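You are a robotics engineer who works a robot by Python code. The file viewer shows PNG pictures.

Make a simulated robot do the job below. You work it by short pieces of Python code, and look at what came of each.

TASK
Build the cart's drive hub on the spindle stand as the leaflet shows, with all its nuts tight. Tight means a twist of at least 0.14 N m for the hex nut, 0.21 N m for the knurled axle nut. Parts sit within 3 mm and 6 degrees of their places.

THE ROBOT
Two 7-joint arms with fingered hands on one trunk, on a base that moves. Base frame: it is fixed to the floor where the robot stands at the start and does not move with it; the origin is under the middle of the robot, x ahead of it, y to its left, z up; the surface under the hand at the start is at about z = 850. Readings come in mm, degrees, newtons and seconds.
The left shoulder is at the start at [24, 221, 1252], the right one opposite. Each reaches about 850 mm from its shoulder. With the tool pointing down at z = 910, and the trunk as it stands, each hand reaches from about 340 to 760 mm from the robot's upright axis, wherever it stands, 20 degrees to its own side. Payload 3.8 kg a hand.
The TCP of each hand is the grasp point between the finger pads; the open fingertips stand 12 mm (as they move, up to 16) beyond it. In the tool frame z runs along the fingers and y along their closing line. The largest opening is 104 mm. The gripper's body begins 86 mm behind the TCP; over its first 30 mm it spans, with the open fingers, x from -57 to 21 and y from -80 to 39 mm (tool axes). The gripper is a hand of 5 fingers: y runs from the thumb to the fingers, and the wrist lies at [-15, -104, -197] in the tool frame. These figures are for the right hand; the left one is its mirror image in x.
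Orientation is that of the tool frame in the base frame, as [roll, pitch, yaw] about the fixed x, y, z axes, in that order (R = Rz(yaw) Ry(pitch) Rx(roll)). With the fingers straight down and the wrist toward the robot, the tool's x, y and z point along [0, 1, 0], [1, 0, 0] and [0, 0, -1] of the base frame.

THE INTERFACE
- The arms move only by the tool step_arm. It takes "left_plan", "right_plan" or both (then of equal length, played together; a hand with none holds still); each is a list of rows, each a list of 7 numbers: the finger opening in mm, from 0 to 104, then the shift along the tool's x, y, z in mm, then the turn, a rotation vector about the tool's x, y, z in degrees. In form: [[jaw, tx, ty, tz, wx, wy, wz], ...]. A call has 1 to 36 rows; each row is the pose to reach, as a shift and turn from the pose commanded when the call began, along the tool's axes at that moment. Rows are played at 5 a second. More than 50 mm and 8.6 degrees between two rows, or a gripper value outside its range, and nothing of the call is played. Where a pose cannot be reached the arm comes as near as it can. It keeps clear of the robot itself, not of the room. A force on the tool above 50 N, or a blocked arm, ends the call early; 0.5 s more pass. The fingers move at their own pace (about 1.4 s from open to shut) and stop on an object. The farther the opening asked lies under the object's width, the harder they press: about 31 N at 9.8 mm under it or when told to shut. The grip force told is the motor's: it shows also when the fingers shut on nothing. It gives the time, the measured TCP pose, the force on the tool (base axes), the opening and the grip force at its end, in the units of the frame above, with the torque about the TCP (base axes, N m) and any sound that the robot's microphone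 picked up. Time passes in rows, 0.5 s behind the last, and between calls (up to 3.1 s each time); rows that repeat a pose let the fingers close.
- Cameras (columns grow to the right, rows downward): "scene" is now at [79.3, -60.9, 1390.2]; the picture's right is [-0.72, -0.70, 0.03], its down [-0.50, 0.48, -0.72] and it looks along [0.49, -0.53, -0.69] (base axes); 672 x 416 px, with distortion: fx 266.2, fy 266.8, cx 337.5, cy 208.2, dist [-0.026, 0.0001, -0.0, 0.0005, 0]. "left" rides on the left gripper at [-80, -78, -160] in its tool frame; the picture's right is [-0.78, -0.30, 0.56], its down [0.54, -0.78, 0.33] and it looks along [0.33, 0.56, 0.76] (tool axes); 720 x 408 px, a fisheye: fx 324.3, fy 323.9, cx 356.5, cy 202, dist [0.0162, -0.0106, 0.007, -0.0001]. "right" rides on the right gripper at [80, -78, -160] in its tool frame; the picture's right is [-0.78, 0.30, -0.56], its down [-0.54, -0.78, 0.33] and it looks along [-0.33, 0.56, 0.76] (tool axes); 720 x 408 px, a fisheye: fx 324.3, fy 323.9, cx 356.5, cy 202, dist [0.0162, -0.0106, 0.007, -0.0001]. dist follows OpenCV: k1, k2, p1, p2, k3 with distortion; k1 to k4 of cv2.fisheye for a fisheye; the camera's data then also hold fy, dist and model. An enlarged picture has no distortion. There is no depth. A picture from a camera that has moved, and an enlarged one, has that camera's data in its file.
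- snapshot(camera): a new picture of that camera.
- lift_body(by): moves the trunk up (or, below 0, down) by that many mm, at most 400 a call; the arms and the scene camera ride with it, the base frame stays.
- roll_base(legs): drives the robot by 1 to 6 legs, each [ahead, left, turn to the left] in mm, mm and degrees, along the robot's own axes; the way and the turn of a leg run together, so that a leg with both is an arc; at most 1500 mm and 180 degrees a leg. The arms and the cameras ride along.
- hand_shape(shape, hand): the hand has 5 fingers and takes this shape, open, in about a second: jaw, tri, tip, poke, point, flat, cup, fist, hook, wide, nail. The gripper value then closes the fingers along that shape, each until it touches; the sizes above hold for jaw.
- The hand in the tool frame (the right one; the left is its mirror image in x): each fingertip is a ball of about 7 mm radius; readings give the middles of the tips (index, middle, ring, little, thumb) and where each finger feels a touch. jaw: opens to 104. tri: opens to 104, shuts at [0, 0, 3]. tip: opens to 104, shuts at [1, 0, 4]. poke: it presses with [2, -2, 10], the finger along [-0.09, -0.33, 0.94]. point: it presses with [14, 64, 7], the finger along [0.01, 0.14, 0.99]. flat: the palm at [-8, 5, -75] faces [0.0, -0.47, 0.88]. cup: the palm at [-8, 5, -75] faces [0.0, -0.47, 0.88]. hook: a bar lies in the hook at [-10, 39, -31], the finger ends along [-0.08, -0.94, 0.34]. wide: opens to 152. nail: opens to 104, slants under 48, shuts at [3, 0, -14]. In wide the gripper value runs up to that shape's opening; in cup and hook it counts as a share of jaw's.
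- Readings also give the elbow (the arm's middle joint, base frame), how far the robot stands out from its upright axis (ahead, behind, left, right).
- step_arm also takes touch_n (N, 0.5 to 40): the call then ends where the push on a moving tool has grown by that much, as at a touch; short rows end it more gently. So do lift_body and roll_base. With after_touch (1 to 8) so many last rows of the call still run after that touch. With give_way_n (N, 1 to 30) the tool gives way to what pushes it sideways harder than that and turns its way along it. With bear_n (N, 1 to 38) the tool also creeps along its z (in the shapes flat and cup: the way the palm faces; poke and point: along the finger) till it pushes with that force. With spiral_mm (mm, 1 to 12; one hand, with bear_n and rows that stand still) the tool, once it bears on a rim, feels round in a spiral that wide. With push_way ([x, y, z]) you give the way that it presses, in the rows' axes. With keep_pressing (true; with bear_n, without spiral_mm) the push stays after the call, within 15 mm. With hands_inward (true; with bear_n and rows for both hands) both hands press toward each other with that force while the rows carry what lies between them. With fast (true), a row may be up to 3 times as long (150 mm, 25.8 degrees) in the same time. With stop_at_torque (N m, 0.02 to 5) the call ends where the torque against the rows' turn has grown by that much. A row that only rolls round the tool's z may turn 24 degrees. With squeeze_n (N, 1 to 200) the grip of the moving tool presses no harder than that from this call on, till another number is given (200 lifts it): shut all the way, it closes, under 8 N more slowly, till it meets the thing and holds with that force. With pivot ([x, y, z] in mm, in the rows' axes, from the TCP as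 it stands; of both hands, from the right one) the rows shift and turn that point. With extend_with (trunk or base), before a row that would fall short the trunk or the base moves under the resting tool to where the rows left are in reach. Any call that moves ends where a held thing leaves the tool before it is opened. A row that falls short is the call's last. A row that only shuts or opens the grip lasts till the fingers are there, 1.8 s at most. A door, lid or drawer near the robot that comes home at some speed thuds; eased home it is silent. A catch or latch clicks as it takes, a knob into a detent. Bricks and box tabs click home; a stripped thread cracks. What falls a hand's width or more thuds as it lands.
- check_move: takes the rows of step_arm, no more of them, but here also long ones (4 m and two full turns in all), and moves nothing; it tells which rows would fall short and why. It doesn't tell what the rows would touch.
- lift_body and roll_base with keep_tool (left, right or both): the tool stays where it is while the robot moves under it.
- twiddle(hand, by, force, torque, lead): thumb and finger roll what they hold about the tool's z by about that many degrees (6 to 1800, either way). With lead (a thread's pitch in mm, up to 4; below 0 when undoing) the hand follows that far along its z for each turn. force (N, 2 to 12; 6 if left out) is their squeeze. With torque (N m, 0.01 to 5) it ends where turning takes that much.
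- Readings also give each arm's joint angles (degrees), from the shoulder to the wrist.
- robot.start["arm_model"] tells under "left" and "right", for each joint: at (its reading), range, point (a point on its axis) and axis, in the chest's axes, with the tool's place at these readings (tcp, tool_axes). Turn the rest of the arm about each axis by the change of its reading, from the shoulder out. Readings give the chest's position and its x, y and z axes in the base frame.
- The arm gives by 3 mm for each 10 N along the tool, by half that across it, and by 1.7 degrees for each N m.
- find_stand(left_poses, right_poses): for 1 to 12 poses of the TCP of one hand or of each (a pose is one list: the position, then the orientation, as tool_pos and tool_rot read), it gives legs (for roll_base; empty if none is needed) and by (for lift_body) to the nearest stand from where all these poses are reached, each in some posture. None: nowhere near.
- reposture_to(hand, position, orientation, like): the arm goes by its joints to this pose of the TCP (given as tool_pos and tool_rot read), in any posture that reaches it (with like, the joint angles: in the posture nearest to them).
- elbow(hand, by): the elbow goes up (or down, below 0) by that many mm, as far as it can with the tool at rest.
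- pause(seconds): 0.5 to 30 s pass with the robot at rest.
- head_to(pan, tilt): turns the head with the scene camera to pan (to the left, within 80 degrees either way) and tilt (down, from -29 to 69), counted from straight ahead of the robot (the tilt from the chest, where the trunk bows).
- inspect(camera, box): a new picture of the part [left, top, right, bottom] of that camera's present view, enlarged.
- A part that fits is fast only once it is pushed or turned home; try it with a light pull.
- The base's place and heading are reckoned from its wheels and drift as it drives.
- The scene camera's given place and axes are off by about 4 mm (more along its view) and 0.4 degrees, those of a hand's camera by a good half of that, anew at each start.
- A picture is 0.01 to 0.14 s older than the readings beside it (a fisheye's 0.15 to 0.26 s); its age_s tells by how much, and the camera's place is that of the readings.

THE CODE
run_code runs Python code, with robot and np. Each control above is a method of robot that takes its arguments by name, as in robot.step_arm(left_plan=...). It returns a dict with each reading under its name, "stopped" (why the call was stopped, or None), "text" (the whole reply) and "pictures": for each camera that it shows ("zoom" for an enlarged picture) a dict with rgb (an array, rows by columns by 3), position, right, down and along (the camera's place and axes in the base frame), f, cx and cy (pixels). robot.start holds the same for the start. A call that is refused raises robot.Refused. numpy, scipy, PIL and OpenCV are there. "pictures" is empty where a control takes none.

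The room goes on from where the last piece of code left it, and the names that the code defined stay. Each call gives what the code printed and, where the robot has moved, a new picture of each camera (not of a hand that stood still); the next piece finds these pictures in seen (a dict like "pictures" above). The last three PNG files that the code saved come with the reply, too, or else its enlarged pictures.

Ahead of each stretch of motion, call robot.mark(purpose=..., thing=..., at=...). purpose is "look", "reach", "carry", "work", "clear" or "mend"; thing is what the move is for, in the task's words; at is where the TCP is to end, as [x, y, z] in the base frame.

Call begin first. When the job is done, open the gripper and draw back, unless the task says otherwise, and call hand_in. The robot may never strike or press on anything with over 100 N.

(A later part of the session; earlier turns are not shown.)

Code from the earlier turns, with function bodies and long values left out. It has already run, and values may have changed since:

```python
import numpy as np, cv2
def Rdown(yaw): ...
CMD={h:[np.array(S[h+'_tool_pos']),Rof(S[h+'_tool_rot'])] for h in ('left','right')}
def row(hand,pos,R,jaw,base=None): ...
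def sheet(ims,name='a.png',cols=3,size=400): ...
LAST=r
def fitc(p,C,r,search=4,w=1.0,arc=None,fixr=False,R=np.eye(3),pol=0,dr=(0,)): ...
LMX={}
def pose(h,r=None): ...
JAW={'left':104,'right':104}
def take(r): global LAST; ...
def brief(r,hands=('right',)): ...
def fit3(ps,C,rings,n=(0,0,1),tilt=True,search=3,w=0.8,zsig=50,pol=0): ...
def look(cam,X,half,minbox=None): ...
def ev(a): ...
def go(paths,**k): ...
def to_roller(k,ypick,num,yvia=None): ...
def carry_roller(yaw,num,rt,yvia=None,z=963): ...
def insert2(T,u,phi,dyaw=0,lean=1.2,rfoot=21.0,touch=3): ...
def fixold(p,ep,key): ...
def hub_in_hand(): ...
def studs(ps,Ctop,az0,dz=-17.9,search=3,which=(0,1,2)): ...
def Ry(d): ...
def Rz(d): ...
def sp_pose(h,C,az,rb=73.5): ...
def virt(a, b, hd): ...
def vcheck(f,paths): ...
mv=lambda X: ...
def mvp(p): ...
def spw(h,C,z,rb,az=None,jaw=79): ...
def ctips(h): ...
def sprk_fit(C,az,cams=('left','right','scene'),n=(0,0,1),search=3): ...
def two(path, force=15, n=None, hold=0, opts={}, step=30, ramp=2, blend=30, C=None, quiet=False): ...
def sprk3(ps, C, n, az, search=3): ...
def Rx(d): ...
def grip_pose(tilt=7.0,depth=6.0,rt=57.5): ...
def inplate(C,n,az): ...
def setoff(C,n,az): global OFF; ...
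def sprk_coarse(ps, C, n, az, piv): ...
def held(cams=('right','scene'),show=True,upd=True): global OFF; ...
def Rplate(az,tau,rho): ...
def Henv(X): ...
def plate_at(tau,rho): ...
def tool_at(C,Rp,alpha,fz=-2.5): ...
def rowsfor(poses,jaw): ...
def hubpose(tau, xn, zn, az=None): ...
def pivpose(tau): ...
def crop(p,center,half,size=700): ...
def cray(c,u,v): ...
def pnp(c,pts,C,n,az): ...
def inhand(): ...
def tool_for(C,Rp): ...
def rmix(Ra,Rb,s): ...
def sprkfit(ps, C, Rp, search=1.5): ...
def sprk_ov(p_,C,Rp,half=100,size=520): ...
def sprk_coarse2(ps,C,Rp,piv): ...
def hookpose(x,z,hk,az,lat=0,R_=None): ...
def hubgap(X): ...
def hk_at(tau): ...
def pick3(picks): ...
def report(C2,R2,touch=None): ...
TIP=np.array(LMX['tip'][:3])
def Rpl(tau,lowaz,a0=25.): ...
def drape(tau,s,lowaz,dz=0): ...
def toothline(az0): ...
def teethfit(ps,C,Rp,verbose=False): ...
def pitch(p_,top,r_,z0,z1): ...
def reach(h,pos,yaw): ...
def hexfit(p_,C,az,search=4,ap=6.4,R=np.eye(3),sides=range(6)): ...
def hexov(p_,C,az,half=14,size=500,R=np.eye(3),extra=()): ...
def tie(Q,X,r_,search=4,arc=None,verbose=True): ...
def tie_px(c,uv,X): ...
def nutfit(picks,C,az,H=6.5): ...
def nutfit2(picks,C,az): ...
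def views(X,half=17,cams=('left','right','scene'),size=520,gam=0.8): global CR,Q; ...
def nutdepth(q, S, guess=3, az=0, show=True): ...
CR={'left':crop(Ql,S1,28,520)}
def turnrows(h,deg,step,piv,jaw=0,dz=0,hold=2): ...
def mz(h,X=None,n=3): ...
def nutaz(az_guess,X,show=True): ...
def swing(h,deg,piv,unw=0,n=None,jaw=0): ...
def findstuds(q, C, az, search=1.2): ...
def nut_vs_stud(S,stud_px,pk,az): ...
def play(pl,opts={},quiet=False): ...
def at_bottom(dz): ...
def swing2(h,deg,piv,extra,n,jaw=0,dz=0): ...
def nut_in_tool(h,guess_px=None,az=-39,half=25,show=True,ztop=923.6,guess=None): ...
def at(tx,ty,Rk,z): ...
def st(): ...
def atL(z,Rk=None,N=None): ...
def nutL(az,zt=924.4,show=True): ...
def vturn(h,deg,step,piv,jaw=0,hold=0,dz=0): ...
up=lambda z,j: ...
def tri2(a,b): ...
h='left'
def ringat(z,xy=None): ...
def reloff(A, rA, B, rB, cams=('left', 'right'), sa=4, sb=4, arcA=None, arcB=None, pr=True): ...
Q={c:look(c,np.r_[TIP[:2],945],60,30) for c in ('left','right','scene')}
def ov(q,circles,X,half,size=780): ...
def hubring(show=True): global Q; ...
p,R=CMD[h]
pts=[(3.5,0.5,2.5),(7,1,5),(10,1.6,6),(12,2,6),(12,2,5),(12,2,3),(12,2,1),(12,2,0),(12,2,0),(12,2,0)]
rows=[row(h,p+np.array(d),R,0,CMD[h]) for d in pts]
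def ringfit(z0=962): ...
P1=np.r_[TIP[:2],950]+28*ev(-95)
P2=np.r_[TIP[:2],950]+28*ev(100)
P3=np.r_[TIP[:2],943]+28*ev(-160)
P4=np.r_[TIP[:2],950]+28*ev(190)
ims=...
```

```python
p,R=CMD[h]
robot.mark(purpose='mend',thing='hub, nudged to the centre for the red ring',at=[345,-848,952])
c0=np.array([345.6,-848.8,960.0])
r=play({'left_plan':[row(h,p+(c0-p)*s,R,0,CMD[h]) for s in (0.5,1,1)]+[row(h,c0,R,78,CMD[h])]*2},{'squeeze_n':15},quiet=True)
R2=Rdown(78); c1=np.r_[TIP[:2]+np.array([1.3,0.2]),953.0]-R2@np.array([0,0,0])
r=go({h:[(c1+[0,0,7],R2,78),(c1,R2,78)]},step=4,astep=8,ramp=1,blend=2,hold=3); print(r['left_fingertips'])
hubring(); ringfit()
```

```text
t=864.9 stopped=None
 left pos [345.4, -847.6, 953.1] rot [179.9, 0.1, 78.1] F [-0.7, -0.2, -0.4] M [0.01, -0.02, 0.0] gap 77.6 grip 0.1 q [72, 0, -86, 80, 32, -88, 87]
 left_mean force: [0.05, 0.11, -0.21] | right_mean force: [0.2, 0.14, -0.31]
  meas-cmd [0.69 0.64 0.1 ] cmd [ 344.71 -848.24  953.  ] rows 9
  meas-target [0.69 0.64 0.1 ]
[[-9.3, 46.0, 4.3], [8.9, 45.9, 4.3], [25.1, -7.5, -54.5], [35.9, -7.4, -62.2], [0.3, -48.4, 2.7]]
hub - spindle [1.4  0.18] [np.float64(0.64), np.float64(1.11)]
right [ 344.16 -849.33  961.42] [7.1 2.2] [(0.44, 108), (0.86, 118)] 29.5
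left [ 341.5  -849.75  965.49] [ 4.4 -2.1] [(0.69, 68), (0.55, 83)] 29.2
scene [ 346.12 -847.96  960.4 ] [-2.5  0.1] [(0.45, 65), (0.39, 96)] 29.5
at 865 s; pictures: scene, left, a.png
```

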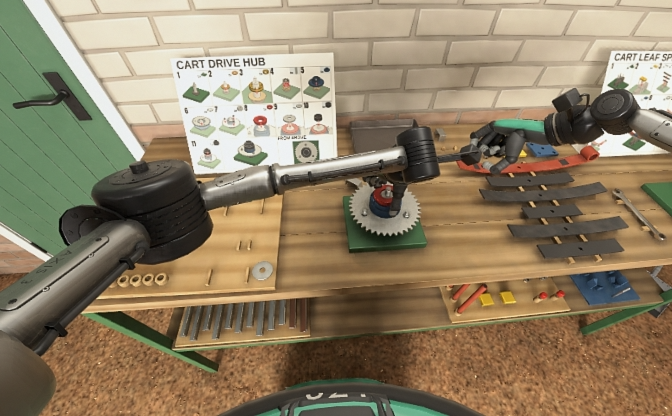

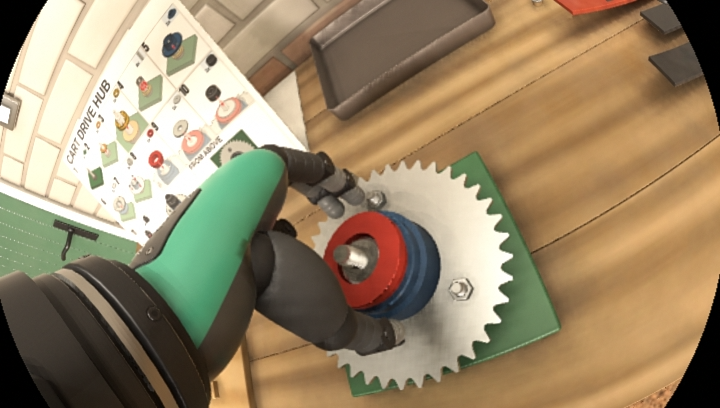

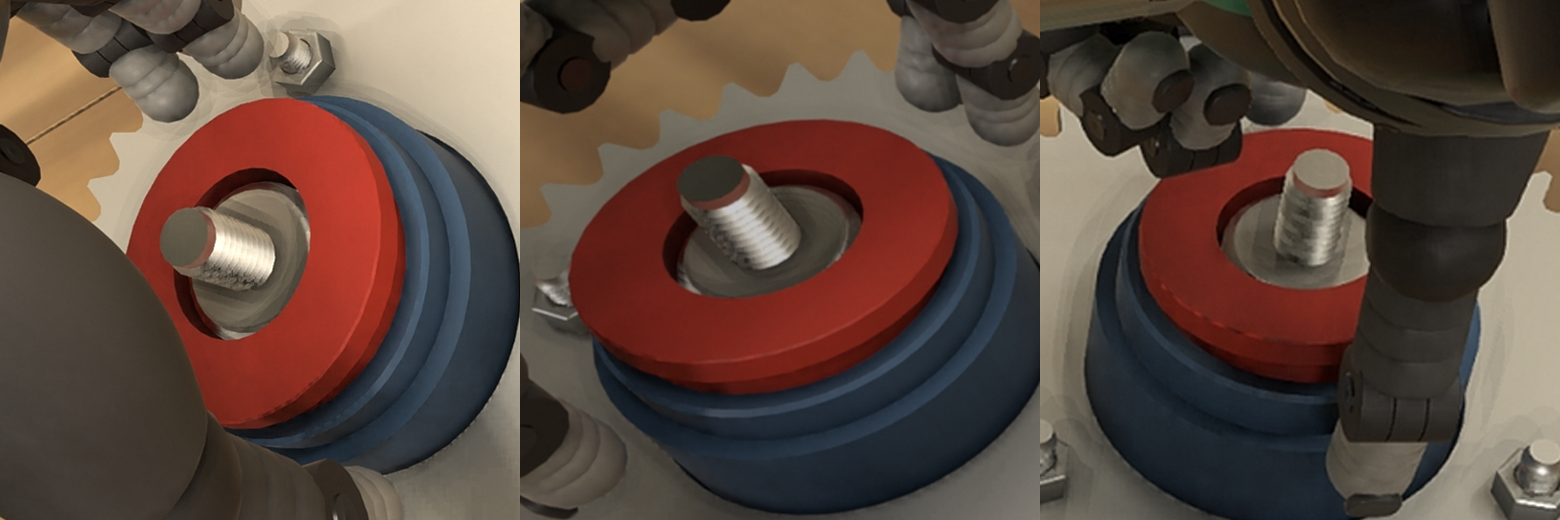

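```python
p,R=CMD[h]; u=ev(174)
rows=[row(h,p+u*d+[0,0,-1.4],R,78,CMD[h]) for d in (3,6,8,9.5,11,12,12,12)]
r=play({'left_plan':rows}); hubring(); print(r.get('left_touch'))
```

```text
t=867.0 stopped=None
 left pos [334.3, -846.6, 951.0] rot [179.9, 0.1, 78.1] F [3.1, 0.5, 0.2] M [0.0, -0.02, 0.01] gap 78.7 grip 0.1 q [71, 0, -86, 82, 31, -89, 88]
 left_mean force: [2.35, -0.15, -0.11] | left_touch: [[-8.1, 40.8, 3.5], [6.5, 42.7, 3.3], -, -, -] | right_mean force: [0.4, 0.02, -0.03]
  meas-cmd [ 1.52  0.39 -0.6 ] cmd [ 332.78 -846.99  951.6 ] rows 8
hub - spindle [1.11 0.14] [np.float64(0.44), np.float64(0.89)]
[[-8.1, 40.8, 3.5], [6.5, 42.7, 3.3], None, None, None]
at 867 s; pictures: scene, left, a.png
```

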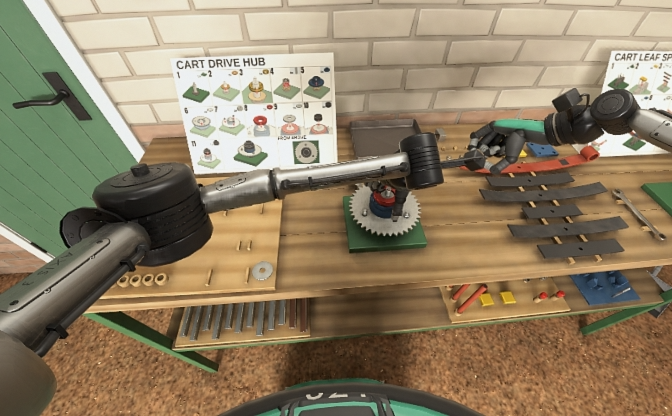

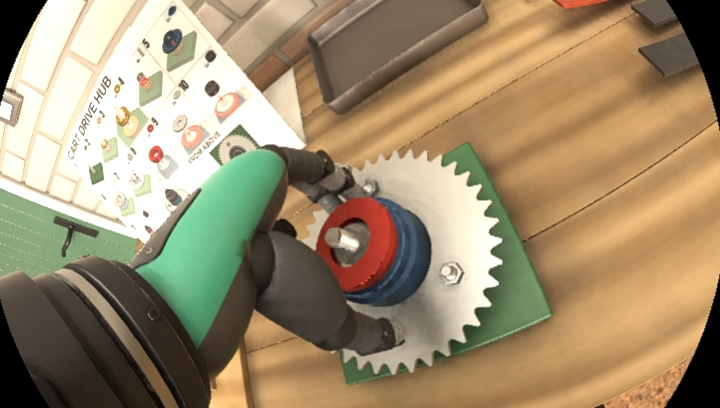

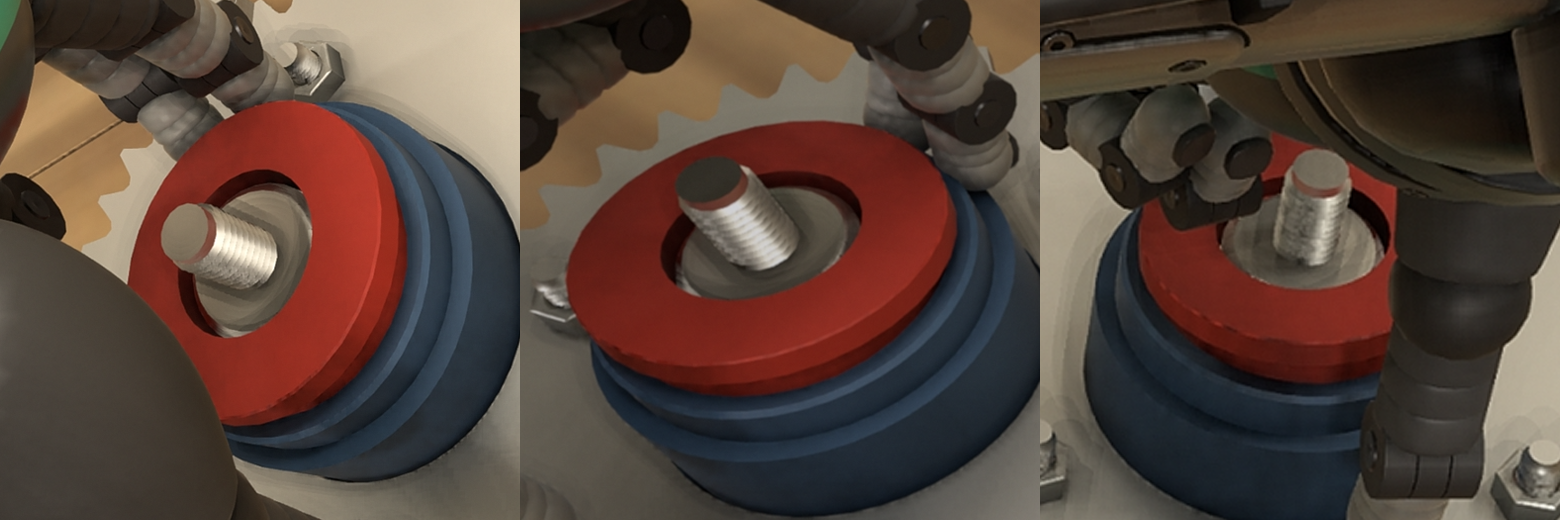

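```python
p,R=CMD[h]
rows=[row(h,p+u*d,R,78,CMD[h]) for d in (1,2,3,3.5,3.5,3.5)]
r=play({'left_plan':rows}); hubring(); ringfit(960)
```

```text
t=868.3 stopped=None
 left pos [332.0, -846.3, 951.5] rot [179.9, 0.1, 78.2] F [5.3, -1.5, -0.3] M [-0.01, -0.02, -0.01] gap 77.5 grip 0.1 q [71, 0, -86, 83, 31, -90, 88]
 left_mean force: [4.99, -0.81, -0.64] | left_touch: [[-9.3, 40.5, 4.4], [7.5, 41.3, 4.1], -, -, -] | right_mean force: [-0.19, -0.12, 0.23]
  meas-cmd [ 2.71  0.32 -0.1 ] cmd [ 329.29 -846.62  951.6 ] rows 6
hub - spindle [-1.99 -0.1 ] [np.float64(-0.9), np.float64(-1.66)]
right [ 341.45 -848.5   959.51] [0.3 0.3] [(0.8, 113), (0.58, 119)] 29.5
left [ 341.48 -846.33  959.18] [-0.3 -1.1] [(0.36, 58), (0.49, 100)] 29.5
scene [ 337.26 -843.71  964.7 ] [-0.3 -1.1] [(0.64, 101), (0.4, 89)] 29.5
at 868 s; pictures: scene, a.png
```

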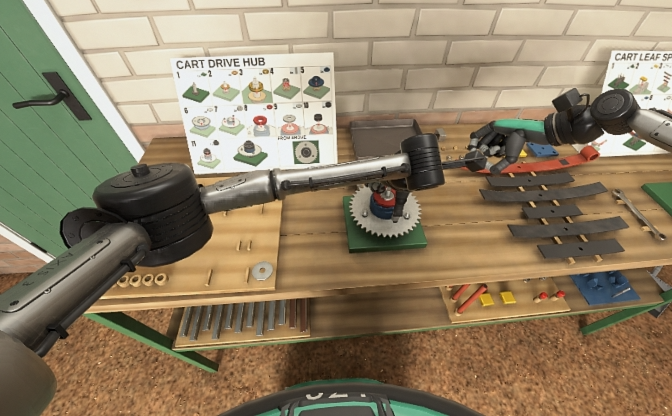

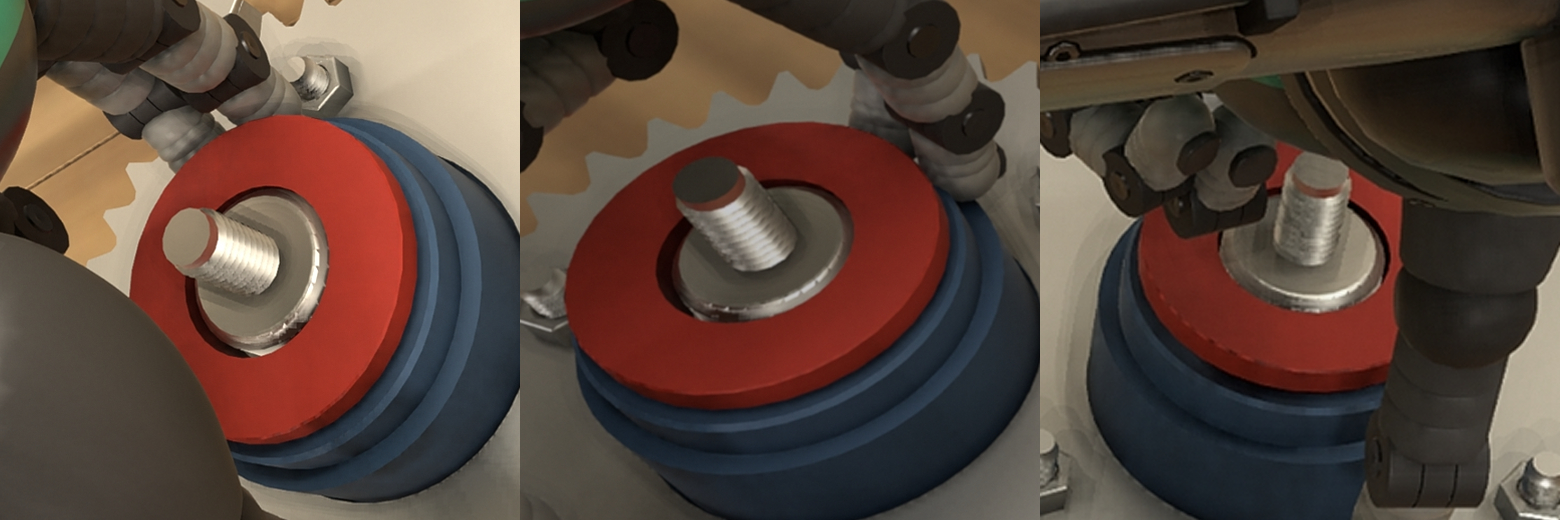

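```python
p,R=CMD[h]; cc=np.r_[TIP[:2]+np.array([-0.8,0]),0]
robot.mark(purpose='reach',thing='red ring, to press it home',at=(cc+[0,0,972]).round(1).tolist())
rows=[row(h,p+(cc-p)*[s,s,0]+[0,0,dz],R,j,CMD[h]) for s,dz,j in ((0.4,0,78),(0.85,4,78),(1,13,78),(1,22,70),(1,25,50),(1,25,33),(1,24,33),(1,23,33),(1,23,33),(1,23,33))]
r=play({'left_plan':rows}); print(r['left_fingertips']); hubring(); ringfit(957)
```

```text
t=871.3 stopped=None
 left pos [343.5, -849.2, 974.4] rot [179.9, 0.1, 78.1] F [-0.1, 0.6, -0.3] M [-0.01, 0.03, 0.0] gap 34.0 grip 0.0 q [73, 0, -84, 82, 33, -90, 86]
 left_mean force: [-0.15, -0.34, 0.16] | right_mean force: [-0.46, -0.27, -0.09]
  meas-cmd [ 0.89 -0.76 -0.2 ] cmd [ 342.61 -848.44  974.6 ] rows 10
[[-9.1, 23.0, 4.4], [8.7, 24.1, 3.5], [25.1, -7.5, -54.5], [35.9, -7.4, -62.2], [-0.4, -24.0, 3.6]]
hub - spindle [-1.74  0.06] [np.float64(-1.02), np.float64(-1.53)]
right [ 341.57 -849.4   960.26] [0.2 0.6] [(0.73, 108), (0.58, 96)] 29.5
left [ 340.98 -848.13  958.43] [0.4 0. ] [(0.67, 94), (0.8, 94)] 29.5
scene [ 332.72 -841.09  970.19] [ 1.7 -0. ] [(0.63, 90), (0.48, 97)] 29.2
at 871 s; pictures: scene, left, a.png
```

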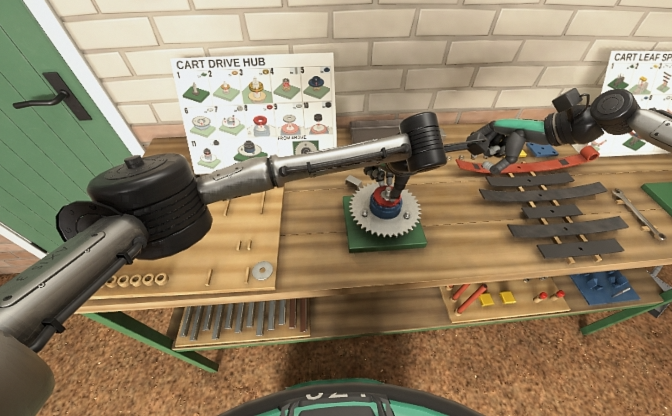

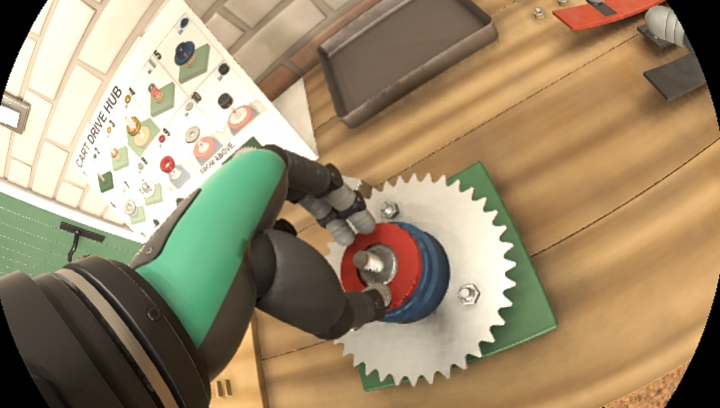

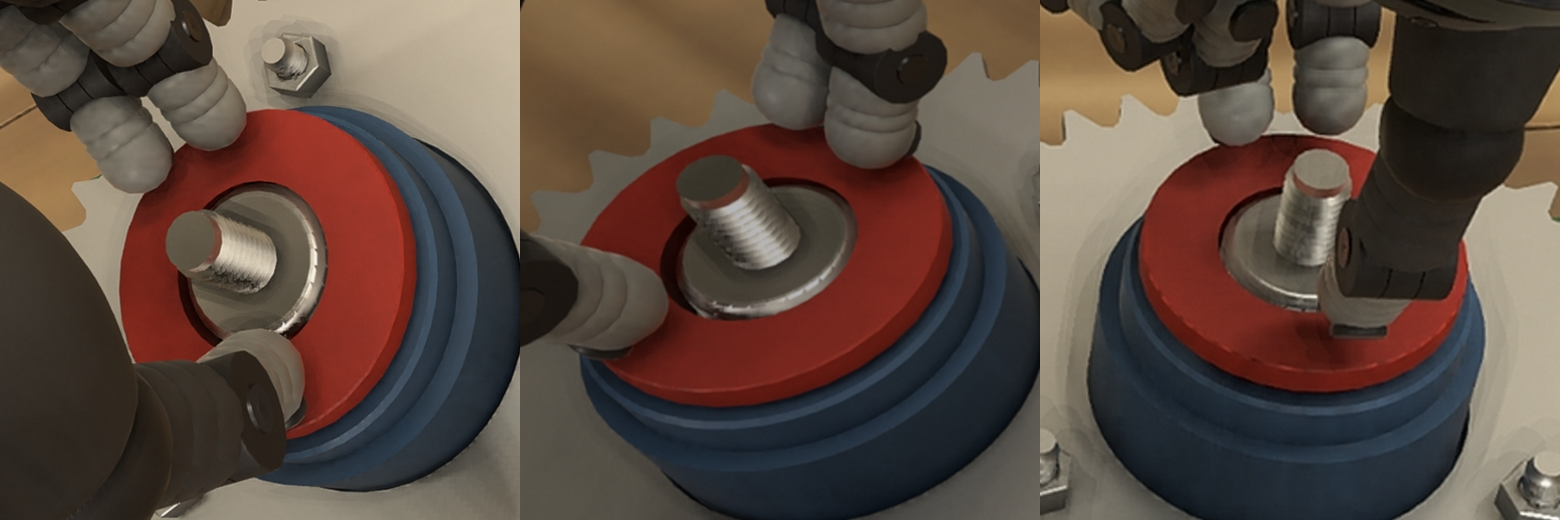

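```python
p,R=CMD[h]
robot.mark(purpose='work',thing='red ring, pressed home',at=(p+[0,0,-7]).round(1).tolist())
rows=[row(h,p+[-1,0.3,-d],R,33,CMD[h]) for d in (1.5,3,4.5,6,7.5,9,10.5,12,12)]
r=play({'left_plan':rows},{'touch_n':3}); z_t=pose(h)[0][2]
r=play({'left_plan':[[33.,0,0,0,0,0,0]]*12},{'bear_n':20}); print('sank',z_t-pose(h)[0][2]); print(r['left_fingertips'])
hubring(); ringfit(956)
```

```text
t=873.2 stopped=stopped in row 7 (left hand): the force on the tool changed by as much as was asked; the commanded pose now lies on the row's line, as far along as the tool got
 left pos [340.7, -849.0, 969.0] rot [179.9, 0.1, 78.1] F [0.4, -0.6, -0.7] M [0.03, 0.0, -0.03] gap 31.4 grip 0.0 q [72, 0, -84, 82, 32, -90, 86]
 heard: snap
  meas-cmd [-1.01 -0.85  0.54] cmd [ 341.71 -848.15  968.46] rows 9
t=876.1 stopped=None
 left pos [343.7, -848.8, 966.9] rot [179.6, 0.7, 78.1] F [1.9, -0.3, 20.0] M [0.1, -0.53, -0.04] gap 53.2 grip 0.0 q [72, 0, -84, 81, 31, -89, 86]
 left_mean force: [2.92, -0.67, 17.75] | left_touch: [-, [11.7, 23.3, 12.6], -, -, -] | right_mean force: [-0.09, -0.01, 0.09]
  meas-cmd [ 1.65 -0.95 11.02] cmd [ 342.05 -847.85  955.88] rows 12
sank 2.1000000000000227
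[[-8.5, 32.7, 4.6], [8.4, 24.7, 3.6], [25.1, -7.5, -54.5], [35.9, -7.4, -62.2], [-0.4, -38.5, 3.8]]
hub - spindle [-0.88  0.31] [np.float64(-0.74), np.float64(-0.91)]
right [ 343.33 -849.66  957.65] [0.2 0.2] [(0.53, 101), (0.79, 106)] 29.5
left [ 340.29 -846.84  957.71] [ 2.  -0.2] [(0.91, 103), (0.59, 88)] 29.5
scene [ 332.88 -840.79  968.84] [ 1.4 -0.8] [(0.62, 69), (0.44, 87)] 29.2
at 877 s; pictures: scene, left, a.png
```

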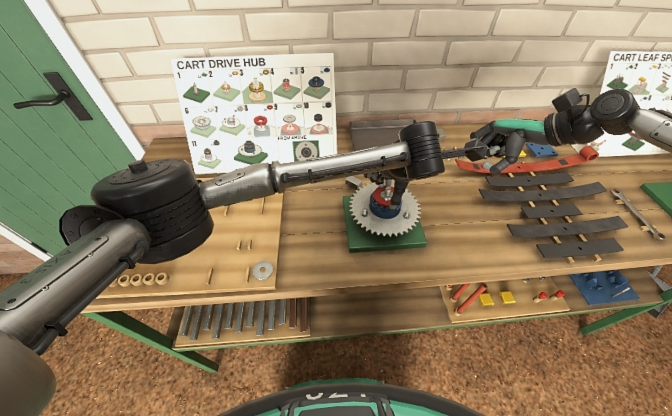

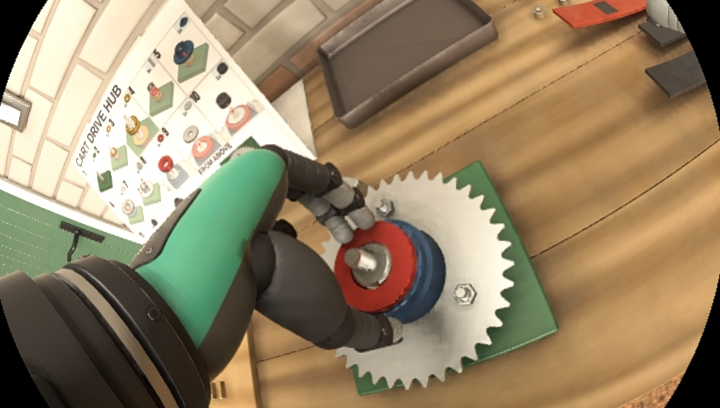

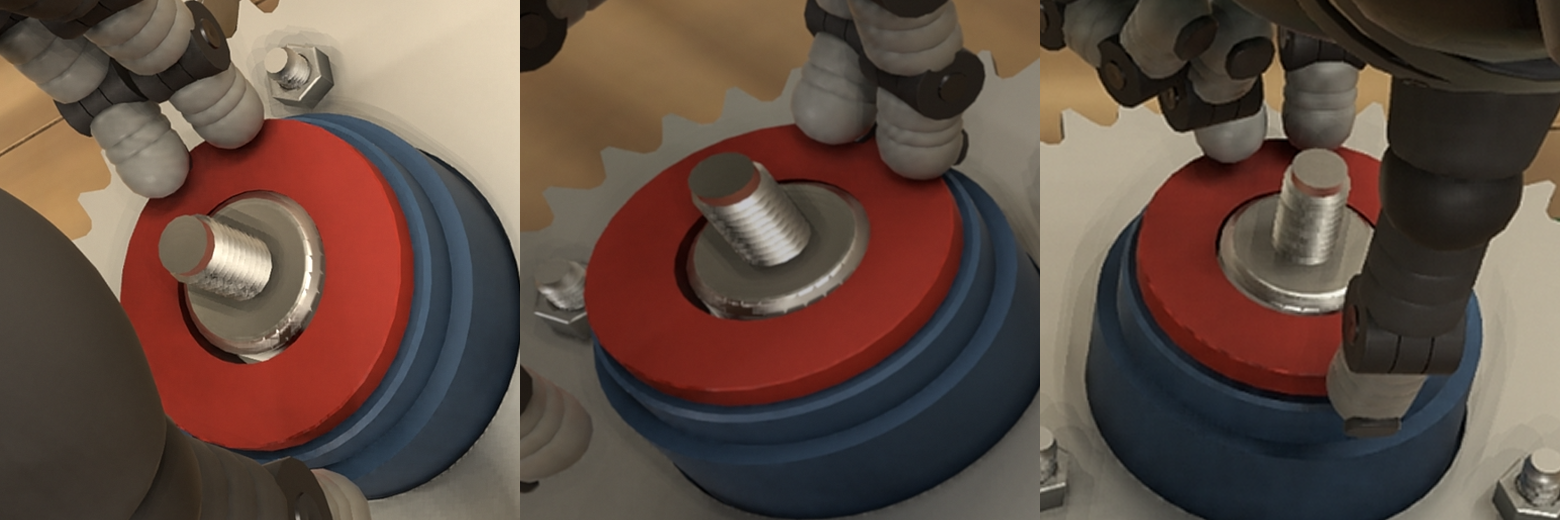

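```python
p,R=CMD[h]; WA=np.array(LMX['washer'][:3],float); RW=Rdown(72)
robot.mark(purpose='clear',thing='red ring',at=(p+[0,0,55]).round(1).tolist())
r=play({'left_plan':[row(h,p+[0,0,dz],R,j,CMD[h]) for dz,j in ((8,50),(16,50),(30,50))]},{'squeeze_n':5},quiet=True)
p,R=CMD[h]
preW=np.r_[WA[:2],935]
robot.mark(purpose='reach',thing='steel washer',at=(WA+[0,0,-10]).round(1).tolist())
r=go({h:[(p+[0,0,30],R,52),(p+[-5,110,30],RW,52),(preW+[0,-30,25],RW,52),(preW,RW,52)]},blend=30,quiet=True)
r=robot.hand_shape(shape='nail',hand='left'); take(r); JAW[h]=104; brief(r,('left',))
views(WA,half=60,cams=('left','scene'),size=520); a_,b_=CR['left'][0],CR['scene'][0]
for c in Q:
    for r_ in (6.5,21.5):
        F=fitc(Q[c],WA,r_,search=4); print(c,r_,F and (F['C'].round(2),round(F['r'],2),round(F['inl'],2)))
X=np.r_[TIP[:2],950]
sheet([a_,b_,crop(look('right',X,50,30),X,48,520)[0]],cols=3,size=520)
```

```text
t=881.0 stopped=None
 left pos [312.5, -545.4, 936.3] rot [179.9, -0.2, 72.2] F [-0.4, 0.6, 0.1] M [0.01, 0.0, -0.02] gap 99.1 grip 0.0 q [59, 63, -85, 139, 24, -78, 82]
left 6.5 (array([ 317.3 , -549.94,  864.99]), np.float64(6.52), np.float64(1.0))
left 21.5 (array([ 316.96, -550.04,  864.99]), np.float64(21.71), np.float64(0.96))
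scene 6.5 (array([ 315.66, -547.9 ,  864.99]), np.float64(6.56), np.float64(0.99))
scene 21.5 (array([ 315.23, -547.83,  864.99]), np.float64(21.77), np.float64(0.79))
at 881 s; pictures: scene, left, a.png
```

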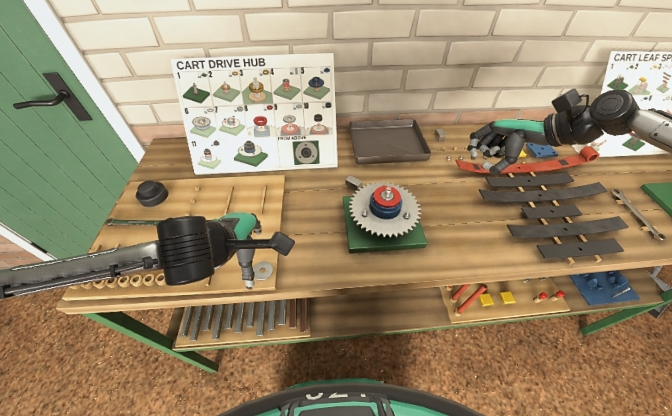

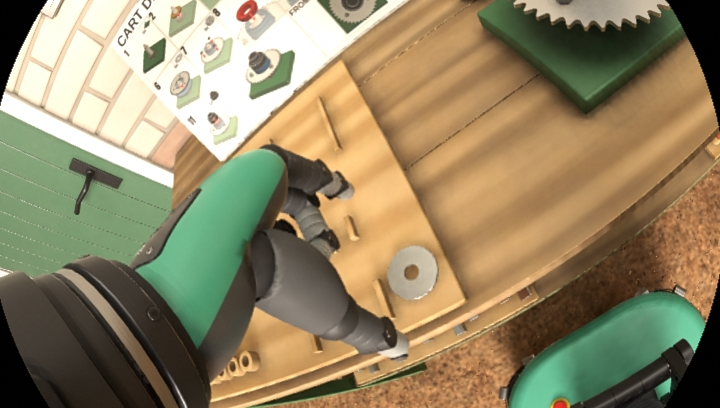

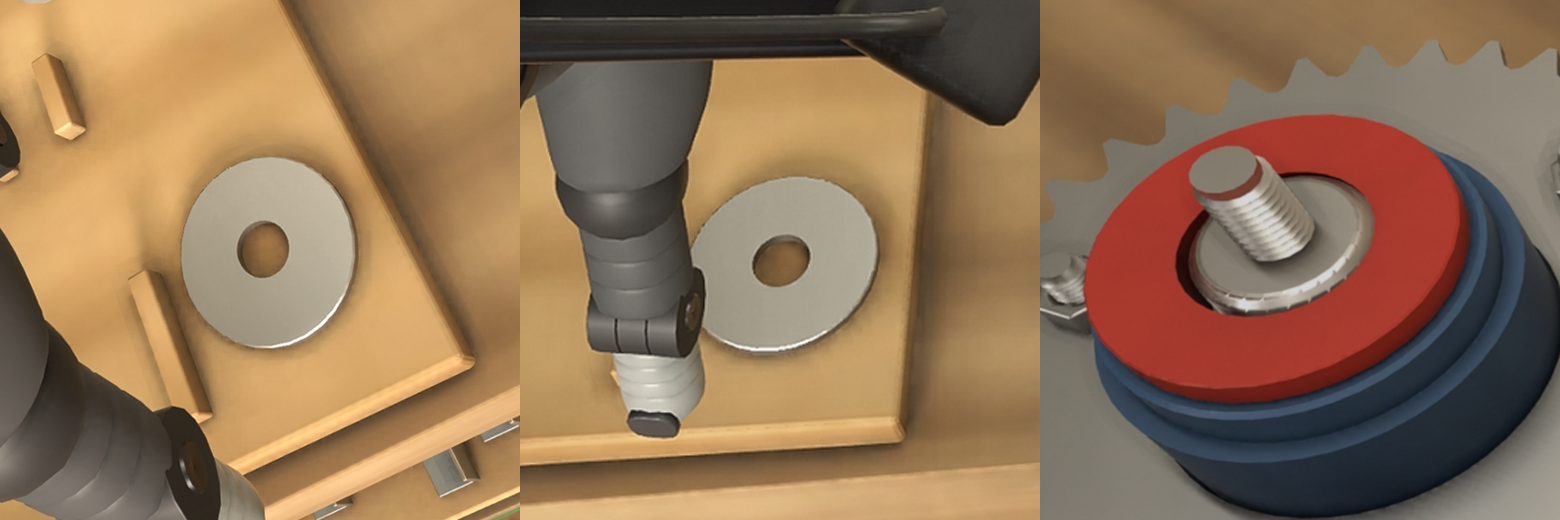

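```python
p,R=CMD[h]; WC=np.array([317.0,-549.8,865.0]); gW=np.r_[WC[:2],0]-RW@np.array([-2.8,-0.6,0])
rows=[row(h,np.r_[p[:2]+(gW[:2]-p[:2])*s,z],RW,j,CMD[h]) for s,z,j in ((0.3,931,90),(0.6,924,75),(0.9,914,60),(1,903,47),(1,892,47),(1,885,47),(1,882,47),(1,882,47),(1,882,47),(1,882,47))]
r=play({'left_plan':rows}); print(r['left_fingertips'])
def washer_in_tool(zt=865.0):
    p,R=CMD[h]; dz=pose(h)[0][2]-p[2]; X=p+R@np.array([-2.8,-0.6,0]); X[2]=zt-dz
    views(X,half=45,cams=('left','scene'),size=760); F=fitc(Q['left'],X,6.5,search=7,fixr=True); t=R.T@(F['C']-p); print('washer in tool',t.round(2),round(F['inl'],2)); return t
t=washer_in_tool()
```

```text
t=883.5 stopped=None
 left pos [317.3, -547.2, 882.1] rot [179.9, -0.2, 72.2] F [0.4, 0.6, -1.2] M [-0.01, 0.0, 0.01] gap 46.6 grip 0.0 q [55, 61, -90, 132, 17, -73, 85]
 left_mean force: [0.1, 0.12, -0.07] | right_mean force: [0.15, -0.06, -0.01]
  meas-cmd [-1.14  0.12  0.1 ] cmd [ 318.44 -547.32  882.  ] rows 10
[[-1.3, 31.8, -14.4], [9.7, -3.8, -47.1], [24.6, -7.1, -56.0], [36.6, -8.4, -63.0], [-1.5, -31.0, -15.0]]
washer in tool [-0.62 -1.41 17.1 ] 1.0
at 883 s; pictures: scene, left, a.png
```

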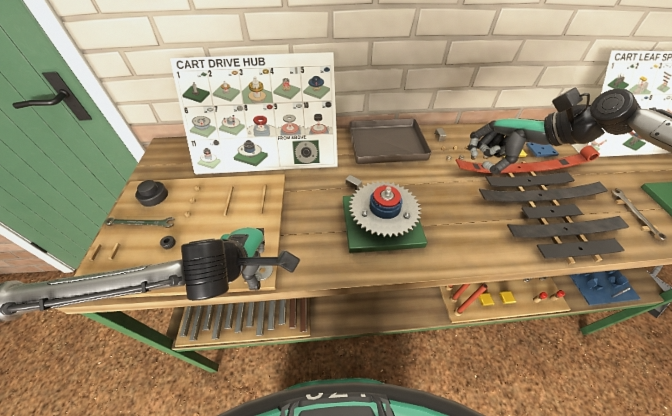

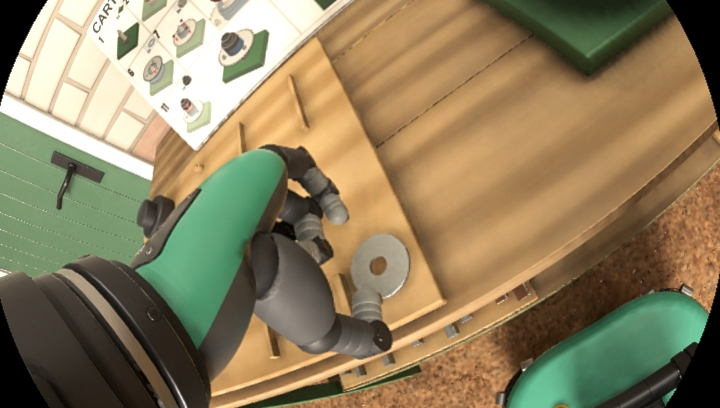

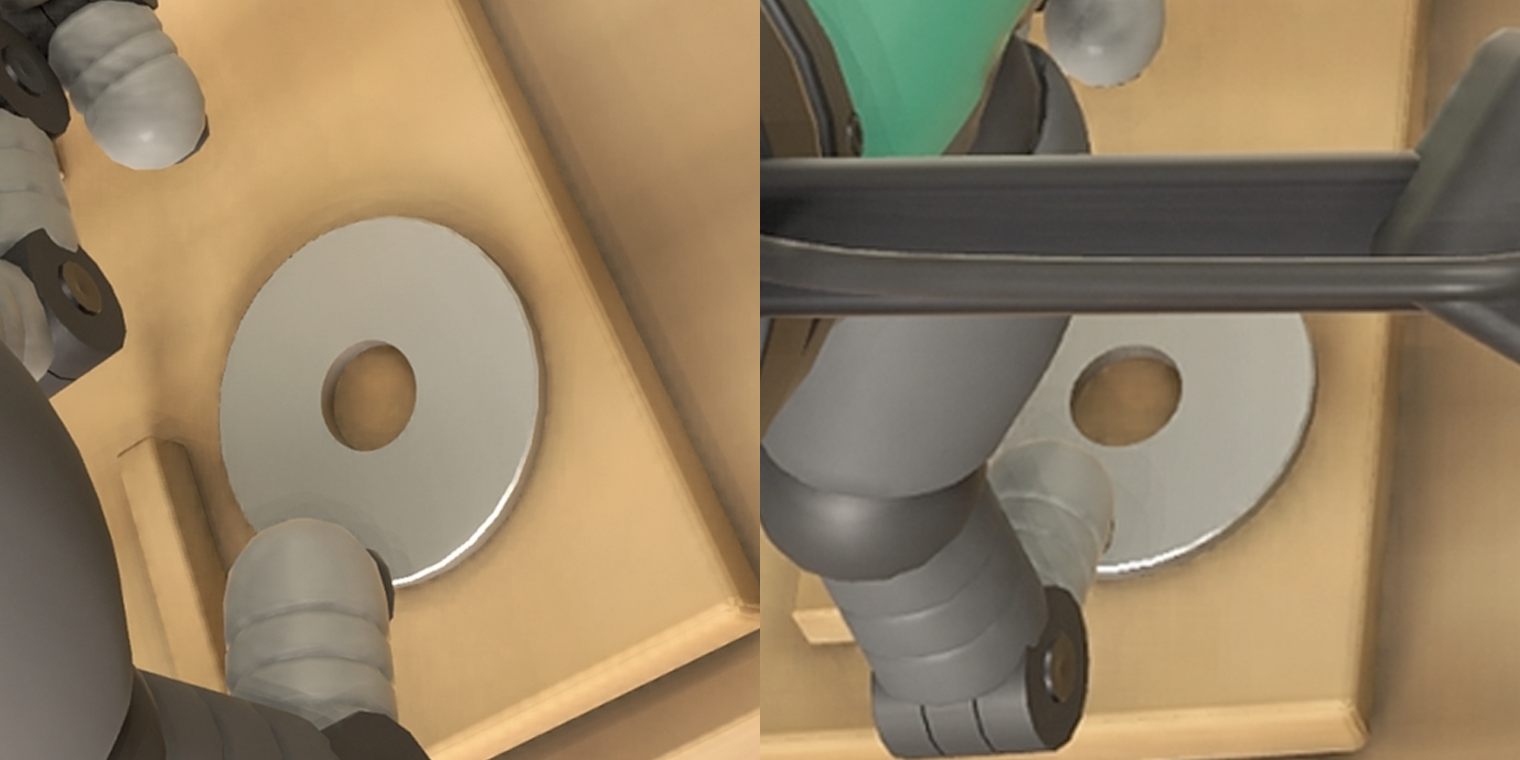

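```python
p,R=CMD[h]; g=p+R@np.array([1.1,-1.6,0])
r=play({'left_plan':[row(h,np.r_[g[:2],z],R,47,CMD[h]) for z in (875,867,861,859)]},quiet=True)
r=play({'left_plan':[row(h,np.r_[g[:2],z],R,47,CMD[h]) for z in np.arange(857.5,848,-1.2)]},{'touch_n':2.5})
t=washer_in_tool(); print(LAST['left_fingertips'])
```

```text
t=886.3 stopped=stopped in row 6 (left hand): the force on the tool changed by as much as was asked; the commanded pose now lies on the row's line, as far along as the tool got
 left pos [316.6, -546.5, 856.4] rot [180.0, -0.2, 72.2] F [0.3, -0.6, 1.2] M [0.04, 0.02, 0.05] gap 47.5 grip 0.1 q [52, 59, -91, 129, 13, -71, 86]
 left_touch: [-, -, -, -, [2.6, -25.4, -5.4]]
  meas-cmd [ 0.1  -1.01  0.76] cmd [ 316.5  -545.49  855.64] rows 8
washer in tool [-0.67 -0.35 -8.6 ] 0.99
[[-1.3, 31.8, -14.4], [9.7, -3.8, -47.1], [24.2, -6.9, -56.2], [36.7, -8.0, -62.2], [-0.6, -31.1, -14.2]]
at 886 s; pictures: scene, left, a.png
```

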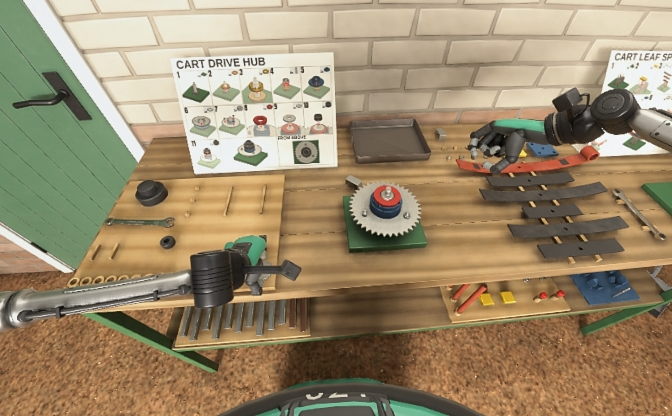

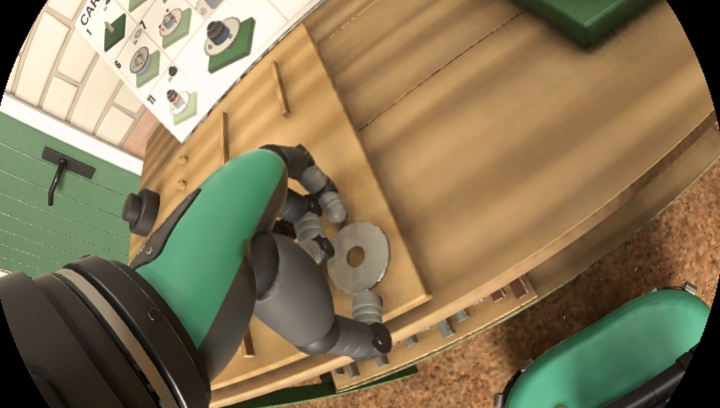

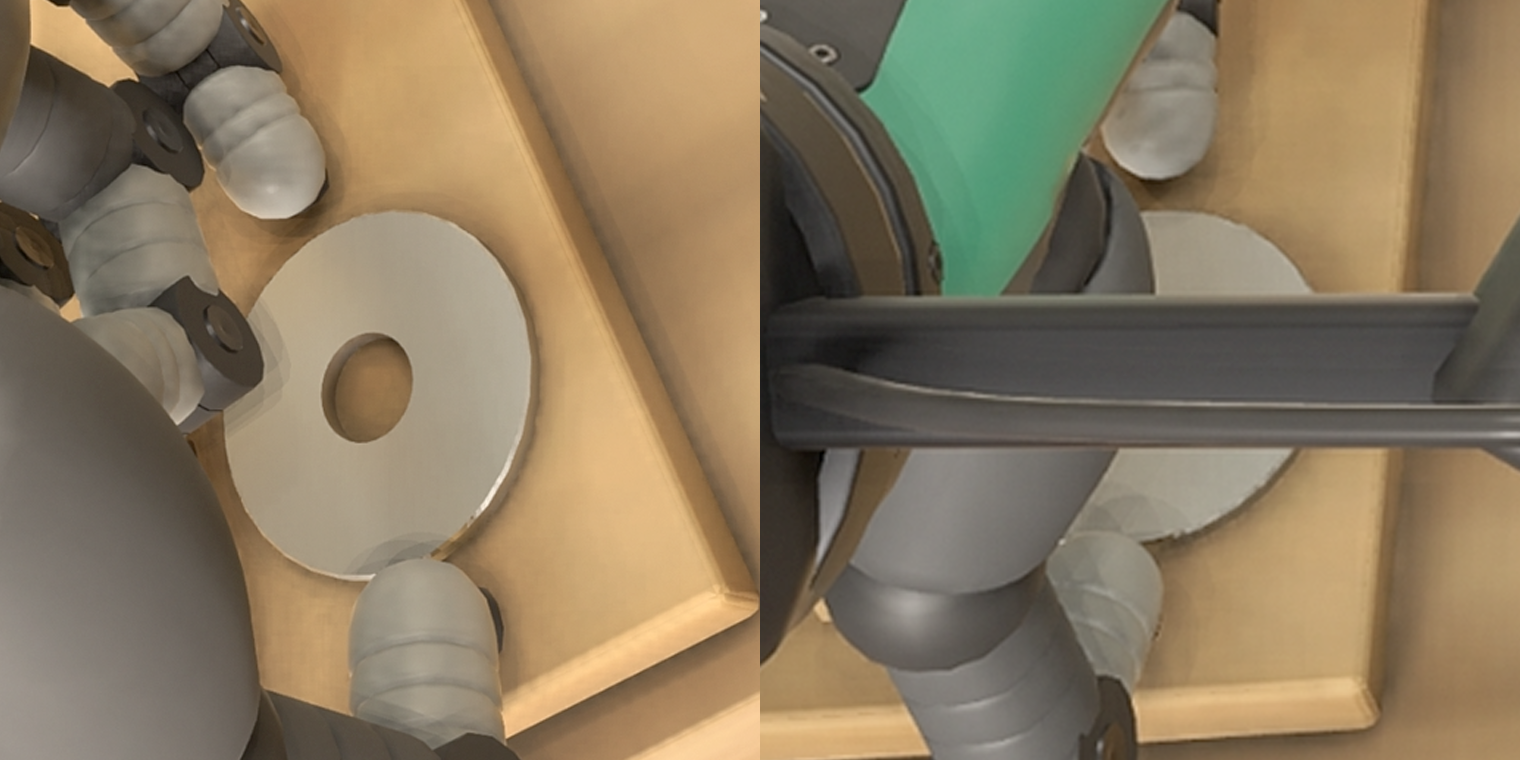

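```python
robot.mark(purpose='reach',thing='steel washer',at=CMD[h][0].round(1).tolist())
r=play({'left_plan':[[47.,0.6,-0.3,0.7,1.5,0,0]]*3+[[0.,0.6,-0.3,0.7,1.5,0,0]]*3},{'bear_n':3,'squeeze_n':6}); print(r['left_fingertips'])
t=washer_in_tool()
```

```text
t=888.6 stopped=None
 left pos [316.8, -545.5, 855.1] rot [-178.7, -0.5, 72.3] F [0.0, 0.9, 2.9] M [-0.01, -0.01, -0.03] gap 37.4 grip 6.2 q [53, 59, -90, 129, 16, -71, 85]
 left_mean force: [0.78, -0.26, 3.07] | left_touch: [[-1.8, 20.1, -8.5], -, -, -, [1.1, -22.3, -7.3]] | right_mean force: [-0.09, -0.07, -0.11]
  meas-cmd [0.38 0.23 0.6 ] cmd [ 316.42 -545.73  854.5 ] rows 6
[[-2.4, 25.6, -14.0], [9.1, -2.7, -54.7], [25.4, -6.1, -63.4], [37.1, -7.0, -68.2], [-0.5, -27.1, -15.7]]
washer in tool [-3.62 -0.75 -9.9 ] 1.0
at 889 s; pictures: scene, left, a.png
```

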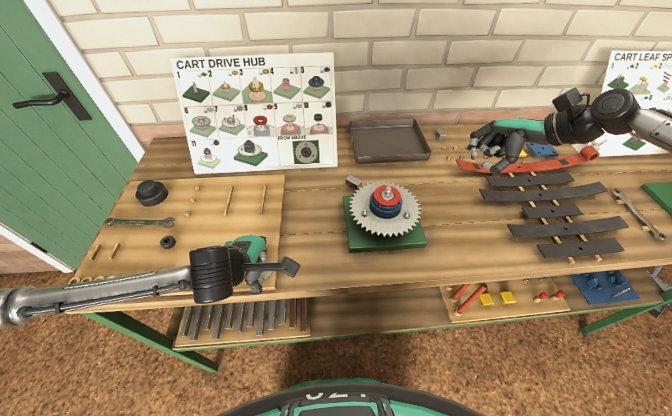

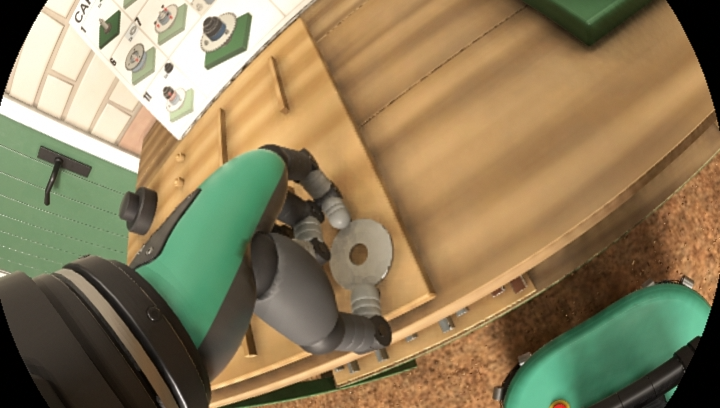

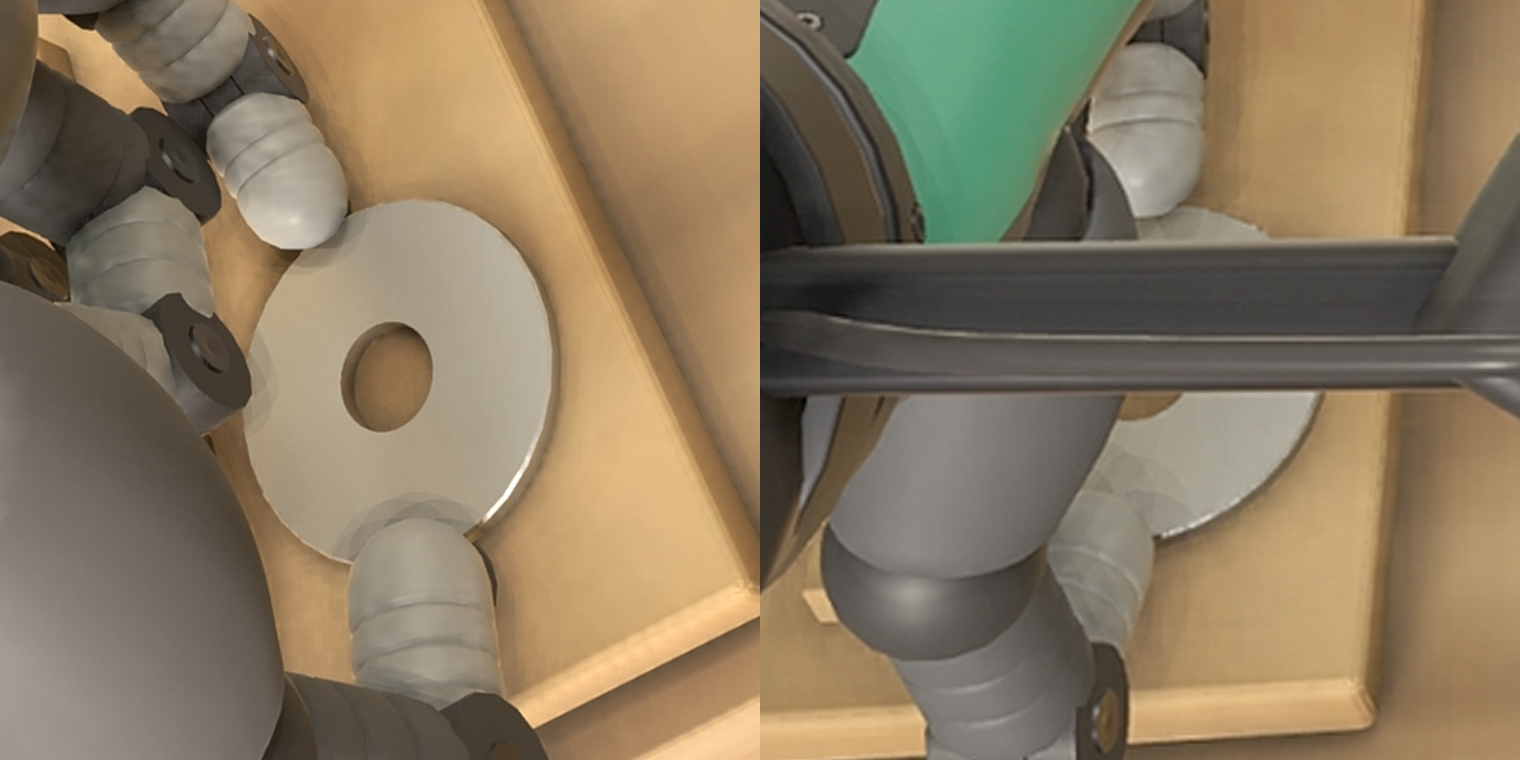

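```python
p,R=CMD[h]
robot.mark(purpose='carry',thing='steel washer',at=[345.,-846.,948.])
r=play({'left_plan':[row(h,p+[0,0,dz],R,0,CMD[h]) for dz in (3,8,15,20,20,20)]}); print(r['left_fingertips'])
def washerfit(t0=(-3.6,-0.75,-9.9),cams=('left','scene'),half=40):
    p,R=CMD[h]; X=p+R@np.array(t0); views(X,half=half,cams=cams,size=760 if len(cams)<3 else 520); best=None
    for dz in (-1.5,0,1.5):
        C_,n_,inl=fit3([Q['left']],X+[0,0,dz],[(6.5,0,None),(21.3,0,None)],search=5,zsig=3,w=1.0); sc=sum(a*b for a,b in inl)
        if best is None or sc>best[0]: best=(sc,C_,n_,inl)
    _,C_,n_,inl=best; t=R.T@(C_-p); print('washer in tool',t.round(2),'normal base deg',np.degrees(n_[:2]).round(1),inl); return t,n_
t,n_=washerfit()
```

```text
t=890.0 stopped=None
 left pos [316.0, -546.0, 874.6] rot [-178.7, -0.5, 72.3] F [-0.5, 0.0, -0.1] M [-0.01, 0.01, -0.01] gap 37.1 grip 5.9 q [54, 60, -89, 131, 18, -73, 84]
 left_mean force: [0.44, 0.37, -0.05] | left_touch: [[0.3, 22.2, -7.3], -, -, -, [0.2, -21.0, -6.8]] | right_mean force: [0.0, 0.59, 0.36]
  meas-cmd [-0.42 -0.27  0.1 ] cmd [ 316.42 -545.73  874.5 ] rows 6
[[-1.2, 26.3, -14.9], [9.3, -2.9, -59.2], [25.7, -5.6, -65.6], [37.1, -6.1, -70.2], [-2.2, -27.4, -15.6]]
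washer in tool [ -5.54  -1.61 -12.64] normal base deg [ 2.8 -2.9] [(0.89, 113), (0.66, 106)]
at 890 s; pictures: scene, left, a.png
```

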